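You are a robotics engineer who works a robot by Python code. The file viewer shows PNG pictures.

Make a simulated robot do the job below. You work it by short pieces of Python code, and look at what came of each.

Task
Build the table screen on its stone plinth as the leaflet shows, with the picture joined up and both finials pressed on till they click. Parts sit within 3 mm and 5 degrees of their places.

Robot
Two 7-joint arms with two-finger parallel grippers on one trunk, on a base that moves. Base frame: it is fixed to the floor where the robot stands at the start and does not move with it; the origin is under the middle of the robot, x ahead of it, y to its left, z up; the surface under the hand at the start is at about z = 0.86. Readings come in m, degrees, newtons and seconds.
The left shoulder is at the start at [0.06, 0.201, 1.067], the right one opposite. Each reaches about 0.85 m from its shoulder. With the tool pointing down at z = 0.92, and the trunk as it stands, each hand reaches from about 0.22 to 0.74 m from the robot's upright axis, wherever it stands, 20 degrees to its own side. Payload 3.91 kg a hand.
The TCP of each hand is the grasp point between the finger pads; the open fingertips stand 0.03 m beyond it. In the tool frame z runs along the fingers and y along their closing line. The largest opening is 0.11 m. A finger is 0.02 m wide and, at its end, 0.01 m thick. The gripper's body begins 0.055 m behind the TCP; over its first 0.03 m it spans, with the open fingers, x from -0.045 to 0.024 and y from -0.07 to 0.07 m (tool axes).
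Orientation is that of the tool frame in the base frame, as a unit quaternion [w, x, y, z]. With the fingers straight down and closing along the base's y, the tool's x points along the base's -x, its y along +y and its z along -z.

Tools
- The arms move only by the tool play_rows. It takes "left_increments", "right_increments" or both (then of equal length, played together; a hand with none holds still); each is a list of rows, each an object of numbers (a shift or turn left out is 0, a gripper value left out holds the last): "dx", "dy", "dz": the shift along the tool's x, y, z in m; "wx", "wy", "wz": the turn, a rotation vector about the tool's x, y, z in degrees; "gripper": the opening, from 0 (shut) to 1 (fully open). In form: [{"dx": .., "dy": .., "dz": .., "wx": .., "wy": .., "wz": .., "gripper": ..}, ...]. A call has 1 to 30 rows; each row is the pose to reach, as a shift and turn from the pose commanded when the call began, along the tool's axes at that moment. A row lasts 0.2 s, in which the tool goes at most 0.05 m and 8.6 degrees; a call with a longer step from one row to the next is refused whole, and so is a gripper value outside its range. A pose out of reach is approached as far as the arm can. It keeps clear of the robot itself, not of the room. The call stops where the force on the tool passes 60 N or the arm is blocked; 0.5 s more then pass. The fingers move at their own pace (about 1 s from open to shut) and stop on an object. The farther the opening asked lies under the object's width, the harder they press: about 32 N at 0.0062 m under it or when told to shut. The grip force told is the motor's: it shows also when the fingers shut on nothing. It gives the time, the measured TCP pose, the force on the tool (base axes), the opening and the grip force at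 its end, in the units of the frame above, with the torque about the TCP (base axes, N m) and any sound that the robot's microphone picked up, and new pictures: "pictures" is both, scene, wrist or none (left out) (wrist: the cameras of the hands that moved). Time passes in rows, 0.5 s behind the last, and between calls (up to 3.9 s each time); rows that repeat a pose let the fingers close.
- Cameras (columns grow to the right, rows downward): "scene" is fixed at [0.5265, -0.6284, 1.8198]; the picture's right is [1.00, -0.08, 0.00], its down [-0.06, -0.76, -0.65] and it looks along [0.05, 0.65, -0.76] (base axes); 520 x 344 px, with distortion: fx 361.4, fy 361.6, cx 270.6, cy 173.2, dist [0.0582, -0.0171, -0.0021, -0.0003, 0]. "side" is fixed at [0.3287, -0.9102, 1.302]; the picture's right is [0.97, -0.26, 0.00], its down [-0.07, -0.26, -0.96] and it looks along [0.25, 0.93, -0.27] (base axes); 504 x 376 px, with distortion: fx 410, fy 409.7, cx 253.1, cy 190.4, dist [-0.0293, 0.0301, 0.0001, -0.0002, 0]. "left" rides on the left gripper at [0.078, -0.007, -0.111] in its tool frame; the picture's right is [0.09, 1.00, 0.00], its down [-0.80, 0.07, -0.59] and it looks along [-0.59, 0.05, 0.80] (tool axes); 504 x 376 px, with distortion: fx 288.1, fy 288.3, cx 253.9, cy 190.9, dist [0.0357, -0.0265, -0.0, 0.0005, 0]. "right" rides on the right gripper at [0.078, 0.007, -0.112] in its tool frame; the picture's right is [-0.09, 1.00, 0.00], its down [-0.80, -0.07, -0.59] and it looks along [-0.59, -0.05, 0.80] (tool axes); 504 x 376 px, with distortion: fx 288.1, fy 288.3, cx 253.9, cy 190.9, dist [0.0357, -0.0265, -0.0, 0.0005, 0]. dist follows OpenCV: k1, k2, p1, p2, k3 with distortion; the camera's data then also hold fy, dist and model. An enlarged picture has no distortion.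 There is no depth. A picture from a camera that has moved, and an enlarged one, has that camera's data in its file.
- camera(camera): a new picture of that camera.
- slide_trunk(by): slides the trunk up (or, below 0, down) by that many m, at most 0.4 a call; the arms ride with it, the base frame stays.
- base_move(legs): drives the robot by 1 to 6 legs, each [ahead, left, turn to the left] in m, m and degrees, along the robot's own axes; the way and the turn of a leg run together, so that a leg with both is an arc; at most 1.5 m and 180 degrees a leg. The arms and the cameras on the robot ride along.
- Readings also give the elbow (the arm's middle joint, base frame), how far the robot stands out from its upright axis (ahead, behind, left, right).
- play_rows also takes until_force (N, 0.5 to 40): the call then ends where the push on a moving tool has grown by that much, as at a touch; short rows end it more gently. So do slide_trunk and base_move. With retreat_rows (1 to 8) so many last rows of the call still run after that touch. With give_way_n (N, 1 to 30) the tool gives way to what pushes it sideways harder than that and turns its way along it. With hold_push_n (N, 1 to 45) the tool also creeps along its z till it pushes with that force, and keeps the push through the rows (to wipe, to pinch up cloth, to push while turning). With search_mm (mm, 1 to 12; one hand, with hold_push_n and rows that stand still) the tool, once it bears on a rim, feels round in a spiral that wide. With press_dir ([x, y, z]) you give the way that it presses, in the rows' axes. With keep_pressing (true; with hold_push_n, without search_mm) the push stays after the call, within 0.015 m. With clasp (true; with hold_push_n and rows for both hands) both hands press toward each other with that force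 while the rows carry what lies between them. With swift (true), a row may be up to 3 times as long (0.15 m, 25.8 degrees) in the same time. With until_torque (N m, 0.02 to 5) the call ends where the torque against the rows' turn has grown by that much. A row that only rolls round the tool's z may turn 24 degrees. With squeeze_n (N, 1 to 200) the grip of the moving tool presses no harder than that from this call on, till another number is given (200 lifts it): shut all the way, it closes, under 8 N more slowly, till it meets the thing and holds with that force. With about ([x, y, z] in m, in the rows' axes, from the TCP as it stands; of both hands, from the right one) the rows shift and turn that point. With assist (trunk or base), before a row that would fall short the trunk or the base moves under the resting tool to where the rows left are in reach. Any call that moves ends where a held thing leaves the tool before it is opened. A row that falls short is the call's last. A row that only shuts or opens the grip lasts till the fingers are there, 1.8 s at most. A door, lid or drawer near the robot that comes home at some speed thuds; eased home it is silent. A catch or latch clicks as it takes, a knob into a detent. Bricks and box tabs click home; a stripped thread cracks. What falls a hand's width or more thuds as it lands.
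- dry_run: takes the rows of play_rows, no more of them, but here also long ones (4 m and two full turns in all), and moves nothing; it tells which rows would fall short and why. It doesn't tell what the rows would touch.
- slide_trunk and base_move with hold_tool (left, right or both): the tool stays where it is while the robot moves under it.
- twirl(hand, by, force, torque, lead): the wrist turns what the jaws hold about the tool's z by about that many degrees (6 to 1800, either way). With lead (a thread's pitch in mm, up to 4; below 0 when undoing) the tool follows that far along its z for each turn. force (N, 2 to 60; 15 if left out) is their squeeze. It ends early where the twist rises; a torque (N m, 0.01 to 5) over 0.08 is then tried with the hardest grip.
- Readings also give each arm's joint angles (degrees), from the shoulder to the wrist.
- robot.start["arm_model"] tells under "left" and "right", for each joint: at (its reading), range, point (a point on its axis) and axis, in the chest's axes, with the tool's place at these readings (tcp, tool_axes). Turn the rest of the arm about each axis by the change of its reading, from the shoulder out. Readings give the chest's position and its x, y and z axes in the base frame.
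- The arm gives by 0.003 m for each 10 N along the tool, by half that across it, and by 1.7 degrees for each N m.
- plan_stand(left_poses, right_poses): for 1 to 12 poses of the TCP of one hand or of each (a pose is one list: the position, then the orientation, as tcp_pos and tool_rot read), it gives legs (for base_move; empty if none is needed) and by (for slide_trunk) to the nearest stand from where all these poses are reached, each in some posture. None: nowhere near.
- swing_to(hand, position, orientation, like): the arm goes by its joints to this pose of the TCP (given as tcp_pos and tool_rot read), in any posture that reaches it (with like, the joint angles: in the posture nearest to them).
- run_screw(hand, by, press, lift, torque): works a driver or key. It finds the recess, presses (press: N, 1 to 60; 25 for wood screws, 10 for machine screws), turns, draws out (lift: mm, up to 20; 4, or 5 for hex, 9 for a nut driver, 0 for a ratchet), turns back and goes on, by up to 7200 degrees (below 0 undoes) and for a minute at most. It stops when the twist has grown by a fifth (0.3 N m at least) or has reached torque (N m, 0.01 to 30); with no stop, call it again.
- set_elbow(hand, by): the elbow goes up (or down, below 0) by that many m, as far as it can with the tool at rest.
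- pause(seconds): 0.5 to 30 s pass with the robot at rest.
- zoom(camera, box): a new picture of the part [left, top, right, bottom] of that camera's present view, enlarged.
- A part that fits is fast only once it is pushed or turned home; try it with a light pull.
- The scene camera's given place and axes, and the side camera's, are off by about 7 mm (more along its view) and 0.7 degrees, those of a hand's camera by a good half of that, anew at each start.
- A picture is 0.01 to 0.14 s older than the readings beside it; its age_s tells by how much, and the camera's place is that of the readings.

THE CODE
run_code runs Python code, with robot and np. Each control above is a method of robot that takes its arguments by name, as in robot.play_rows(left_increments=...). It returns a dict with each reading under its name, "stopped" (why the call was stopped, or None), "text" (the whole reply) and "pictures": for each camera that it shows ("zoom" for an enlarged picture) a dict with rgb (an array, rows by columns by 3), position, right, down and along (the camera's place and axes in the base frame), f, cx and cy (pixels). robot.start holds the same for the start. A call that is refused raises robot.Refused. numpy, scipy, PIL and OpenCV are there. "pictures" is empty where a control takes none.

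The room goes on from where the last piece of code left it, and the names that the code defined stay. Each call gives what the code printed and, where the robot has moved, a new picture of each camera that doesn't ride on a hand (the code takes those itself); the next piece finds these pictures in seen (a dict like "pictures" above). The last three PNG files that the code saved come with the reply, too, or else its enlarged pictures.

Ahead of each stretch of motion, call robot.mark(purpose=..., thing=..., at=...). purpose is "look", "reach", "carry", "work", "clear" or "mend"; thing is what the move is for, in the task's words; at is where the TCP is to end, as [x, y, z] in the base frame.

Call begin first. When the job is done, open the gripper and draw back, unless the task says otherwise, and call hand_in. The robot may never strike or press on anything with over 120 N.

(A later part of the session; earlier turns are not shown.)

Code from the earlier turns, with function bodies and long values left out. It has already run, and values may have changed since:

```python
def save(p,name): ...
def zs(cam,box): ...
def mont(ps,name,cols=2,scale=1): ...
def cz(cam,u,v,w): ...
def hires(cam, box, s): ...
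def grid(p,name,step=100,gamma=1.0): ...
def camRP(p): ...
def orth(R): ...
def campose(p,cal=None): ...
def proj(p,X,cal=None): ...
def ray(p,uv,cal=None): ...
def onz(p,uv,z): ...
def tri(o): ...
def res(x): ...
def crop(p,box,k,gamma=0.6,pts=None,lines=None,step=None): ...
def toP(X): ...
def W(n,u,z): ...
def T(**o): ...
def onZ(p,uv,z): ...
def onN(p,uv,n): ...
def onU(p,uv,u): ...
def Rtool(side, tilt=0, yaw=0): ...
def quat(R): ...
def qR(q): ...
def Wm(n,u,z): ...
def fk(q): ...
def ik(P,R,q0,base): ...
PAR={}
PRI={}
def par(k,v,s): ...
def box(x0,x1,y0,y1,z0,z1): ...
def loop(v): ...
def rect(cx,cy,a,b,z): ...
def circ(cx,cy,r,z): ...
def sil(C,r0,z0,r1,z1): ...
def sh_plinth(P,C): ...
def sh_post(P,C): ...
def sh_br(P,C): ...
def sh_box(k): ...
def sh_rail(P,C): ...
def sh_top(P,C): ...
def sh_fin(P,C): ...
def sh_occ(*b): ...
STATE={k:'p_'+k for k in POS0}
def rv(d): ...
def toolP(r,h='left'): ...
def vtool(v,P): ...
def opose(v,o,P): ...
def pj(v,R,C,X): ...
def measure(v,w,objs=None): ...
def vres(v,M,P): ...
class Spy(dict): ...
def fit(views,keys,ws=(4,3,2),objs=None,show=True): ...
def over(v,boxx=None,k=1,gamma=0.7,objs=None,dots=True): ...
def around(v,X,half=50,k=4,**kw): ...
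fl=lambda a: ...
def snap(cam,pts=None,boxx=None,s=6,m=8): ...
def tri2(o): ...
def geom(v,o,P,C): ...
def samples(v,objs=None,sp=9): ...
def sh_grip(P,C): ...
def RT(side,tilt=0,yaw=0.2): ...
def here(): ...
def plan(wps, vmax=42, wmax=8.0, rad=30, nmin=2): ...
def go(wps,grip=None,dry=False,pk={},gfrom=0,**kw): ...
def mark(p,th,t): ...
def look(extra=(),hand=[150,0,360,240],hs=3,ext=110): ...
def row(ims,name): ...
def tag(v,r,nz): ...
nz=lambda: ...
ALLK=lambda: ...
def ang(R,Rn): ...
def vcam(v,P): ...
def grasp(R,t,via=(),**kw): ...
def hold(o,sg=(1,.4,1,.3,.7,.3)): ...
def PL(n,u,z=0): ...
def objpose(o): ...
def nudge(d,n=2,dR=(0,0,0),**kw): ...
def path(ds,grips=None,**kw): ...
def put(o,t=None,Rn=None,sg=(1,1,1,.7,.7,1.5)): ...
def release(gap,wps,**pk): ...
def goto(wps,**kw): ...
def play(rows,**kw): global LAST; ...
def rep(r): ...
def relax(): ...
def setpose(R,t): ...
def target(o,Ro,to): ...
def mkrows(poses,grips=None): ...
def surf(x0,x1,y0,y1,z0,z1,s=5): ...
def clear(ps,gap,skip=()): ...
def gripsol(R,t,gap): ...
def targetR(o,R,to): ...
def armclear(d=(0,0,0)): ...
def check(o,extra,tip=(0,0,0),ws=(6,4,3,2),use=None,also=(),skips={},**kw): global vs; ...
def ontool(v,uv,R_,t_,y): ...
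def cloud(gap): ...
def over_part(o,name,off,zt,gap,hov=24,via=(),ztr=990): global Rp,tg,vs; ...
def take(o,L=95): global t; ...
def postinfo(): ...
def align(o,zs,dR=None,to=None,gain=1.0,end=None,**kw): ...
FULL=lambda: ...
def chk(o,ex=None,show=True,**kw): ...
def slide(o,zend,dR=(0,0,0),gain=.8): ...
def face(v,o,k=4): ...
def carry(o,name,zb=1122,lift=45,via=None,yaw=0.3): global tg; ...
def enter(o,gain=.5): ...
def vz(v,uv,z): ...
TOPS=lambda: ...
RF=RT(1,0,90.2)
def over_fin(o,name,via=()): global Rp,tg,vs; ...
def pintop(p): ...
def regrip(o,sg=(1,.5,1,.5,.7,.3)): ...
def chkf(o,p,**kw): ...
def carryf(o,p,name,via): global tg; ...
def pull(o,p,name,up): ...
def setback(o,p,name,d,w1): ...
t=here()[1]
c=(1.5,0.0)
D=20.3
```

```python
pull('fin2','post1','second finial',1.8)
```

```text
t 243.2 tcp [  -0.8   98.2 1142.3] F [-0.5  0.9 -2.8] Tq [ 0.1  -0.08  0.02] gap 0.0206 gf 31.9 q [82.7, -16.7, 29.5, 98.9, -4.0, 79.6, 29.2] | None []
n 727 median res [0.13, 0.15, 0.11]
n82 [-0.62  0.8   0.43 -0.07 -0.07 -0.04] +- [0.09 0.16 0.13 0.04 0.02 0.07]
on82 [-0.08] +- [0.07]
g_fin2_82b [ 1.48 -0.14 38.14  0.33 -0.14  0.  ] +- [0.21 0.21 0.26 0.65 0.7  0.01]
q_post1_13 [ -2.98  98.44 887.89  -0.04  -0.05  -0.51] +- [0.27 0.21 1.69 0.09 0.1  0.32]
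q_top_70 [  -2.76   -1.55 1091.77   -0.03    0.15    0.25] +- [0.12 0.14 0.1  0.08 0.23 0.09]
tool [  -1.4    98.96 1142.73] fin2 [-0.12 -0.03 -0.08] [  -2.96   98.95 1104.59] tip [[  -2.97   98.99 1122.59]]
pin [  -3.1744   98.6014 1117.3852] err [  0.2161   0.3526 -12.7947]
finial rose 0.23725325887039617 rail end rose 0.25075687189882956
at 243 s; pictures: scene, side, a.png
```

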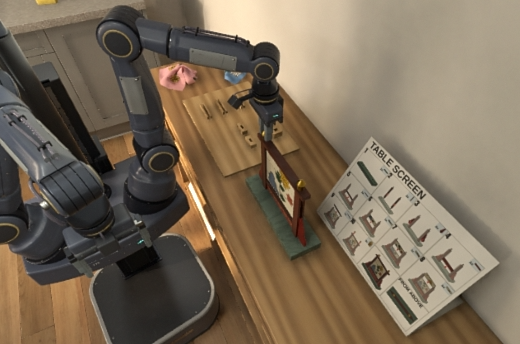

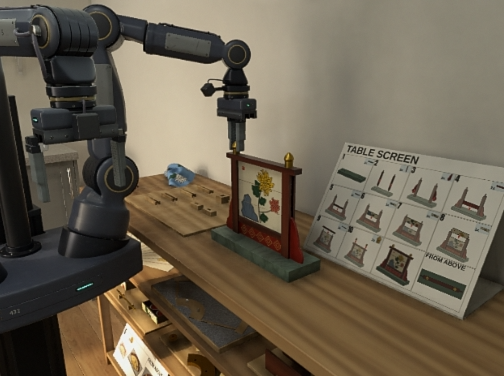

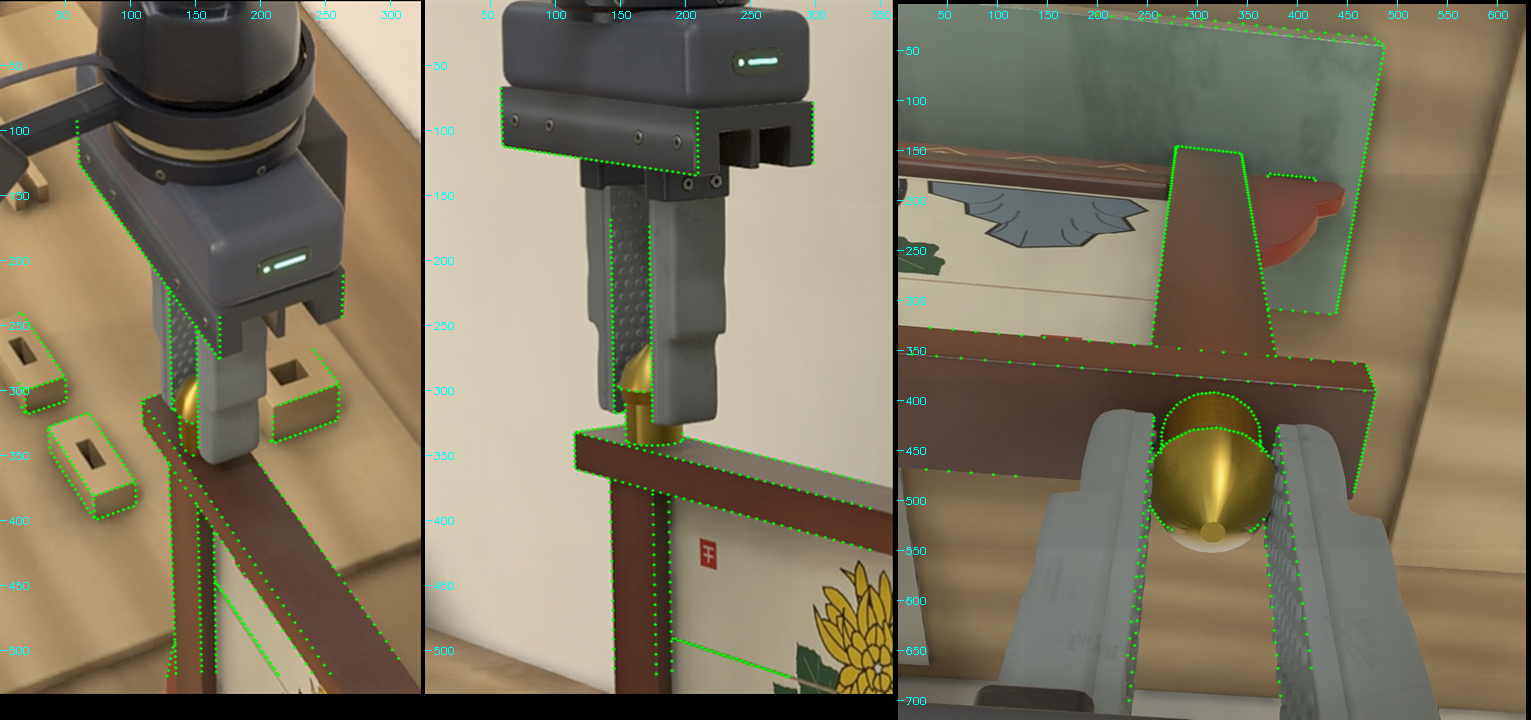

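```python
relax();R,t=here();t1=t+[0,0,-1.5];w1=np.array([-20,230,1235.])
put('fin2',t=np.r_[PL(0,100.13)[:2],1104.5],sg=(1,1,1,.5,.5,.01))
mark('clear','second finial',w1)
pts=[t1,t1,t1+[0,0,10],t1+[0,0,32],t1+[0,3,58],t1+[-4,25,80],t1+[-10,65,90],t1+[-16,108,93],w1]
play(mkrows([(R,p) for p in pts],[None,42/110,None,None,1,None,None,None,None]));setpose(R,w1)
ex=[PL(s*50,u*165,z) for s in(1,-1) for u in(1,-1) for z in(-30,260)]
vs=[snap('scene',ex),snap('side',ex),snap('left',boxx=[0,0,260,240],s=3)]
parts=['post1','post2','br1','br2','apron','rail','s1','s2','s3','top','fin1','fin2']
for o in parts:
    k=STATE[o];PRI[k]=(PAR[k].copy(),np.array([1.5,1.5,1.5,1,1,1]))
fit(vs[:2],[STATE[o] for o in parts]+['p_plinth'],ws=(4,3,2),objs=parts+['plinth'],show=['p_plinth'])
for o in parts:
    R,t=objpose(o);d=PAR['p_plinth'];print(o,np.round(rv(d[3:]).T@(t-d[:3]),1),np.round(PAR[STATE[o]][3:]-d[3:],1))
row([over(v,dots=False) for v in vs[:2]],'a.png');row([over(vs[2],dots=False)],'b.png')
```

```text
t 245.9 tcp [ -21.2  230.6 1236.9] F [-0.1  1.3  0. ] Tq [-0.01  0.02  0.  ] gap 0.1101 gf 0.0 q [80.8, -27.1, 3.5, 90.3, -2.5, 96.9, 3.8] | None []
n 1850 median res [0.13, 0.15]
p_plinth [ -2.29  -1.19 886.99   0.    -0.     0.24] +- [0.1  0.11 0.09 0.02 0.02 0.03]
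post1 [ 0.1 99.7  0.6] [-0.1 -0.  -0.7]
post2 [   0.1 -100.6    0.7] [-0.2  0.1 -0.1]
br1 [ -0.  107.6   0.1] [ 0.1  0.2 -0.3]
br2 [   0.5 -106.4   -0.2] [ 0.1 -0.2  0.1]
apron [0.1 0.1 0.6] [-0.1  0.  -0.1]
rail [ 0.1  0.4 37.5] [0.6 0.4 0.1]
s1 [ 0.2 -0.7 52.7] [0.1 0.3 0. ]
s2 [-0.3  0.3 99. ] [0.1 1.1 0.3]
s3 [  0.2  -1.2 152.7] [-0.  0. -0.]
top [  0.1  -0.2 204.4] [-0.  -0.1  0.1]
fin1 [   0.4 -100.1  217.3] [ 0.1 -0.  -0.1]
fin2 [  0.4 100.2 217.2] [-0.  -0.1 -0.1]
at 246 s; pictures: scene, side, a.png, b.png
```

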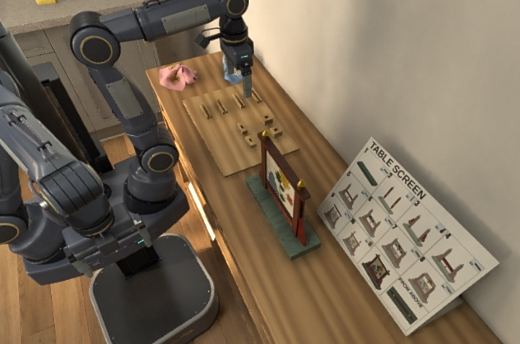

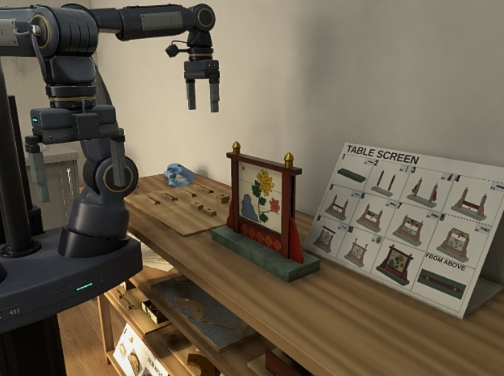

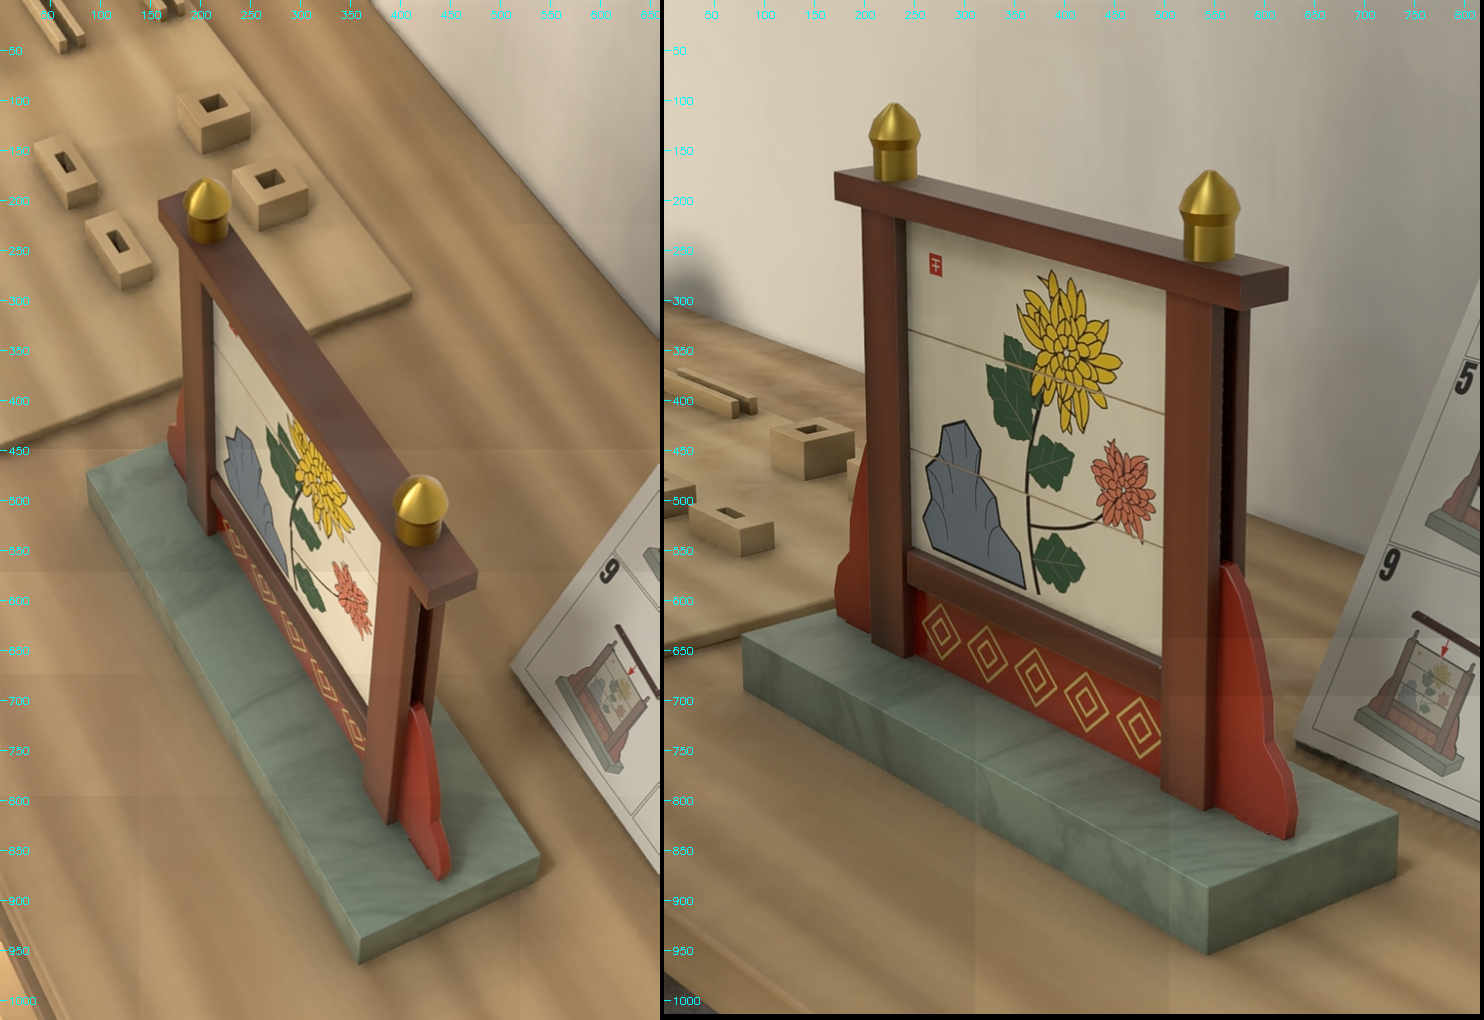

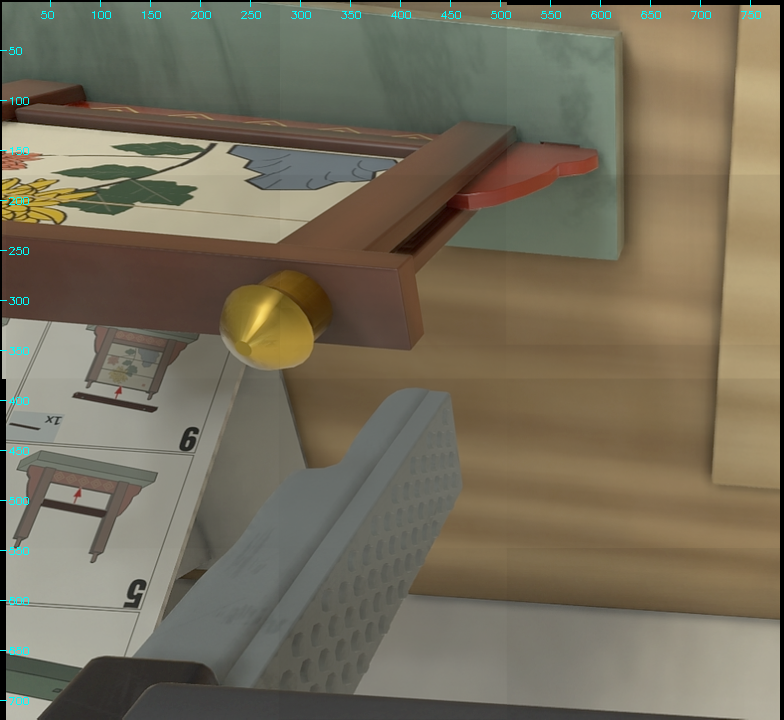

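Request:
hand_in()

```text
Handed in.
```

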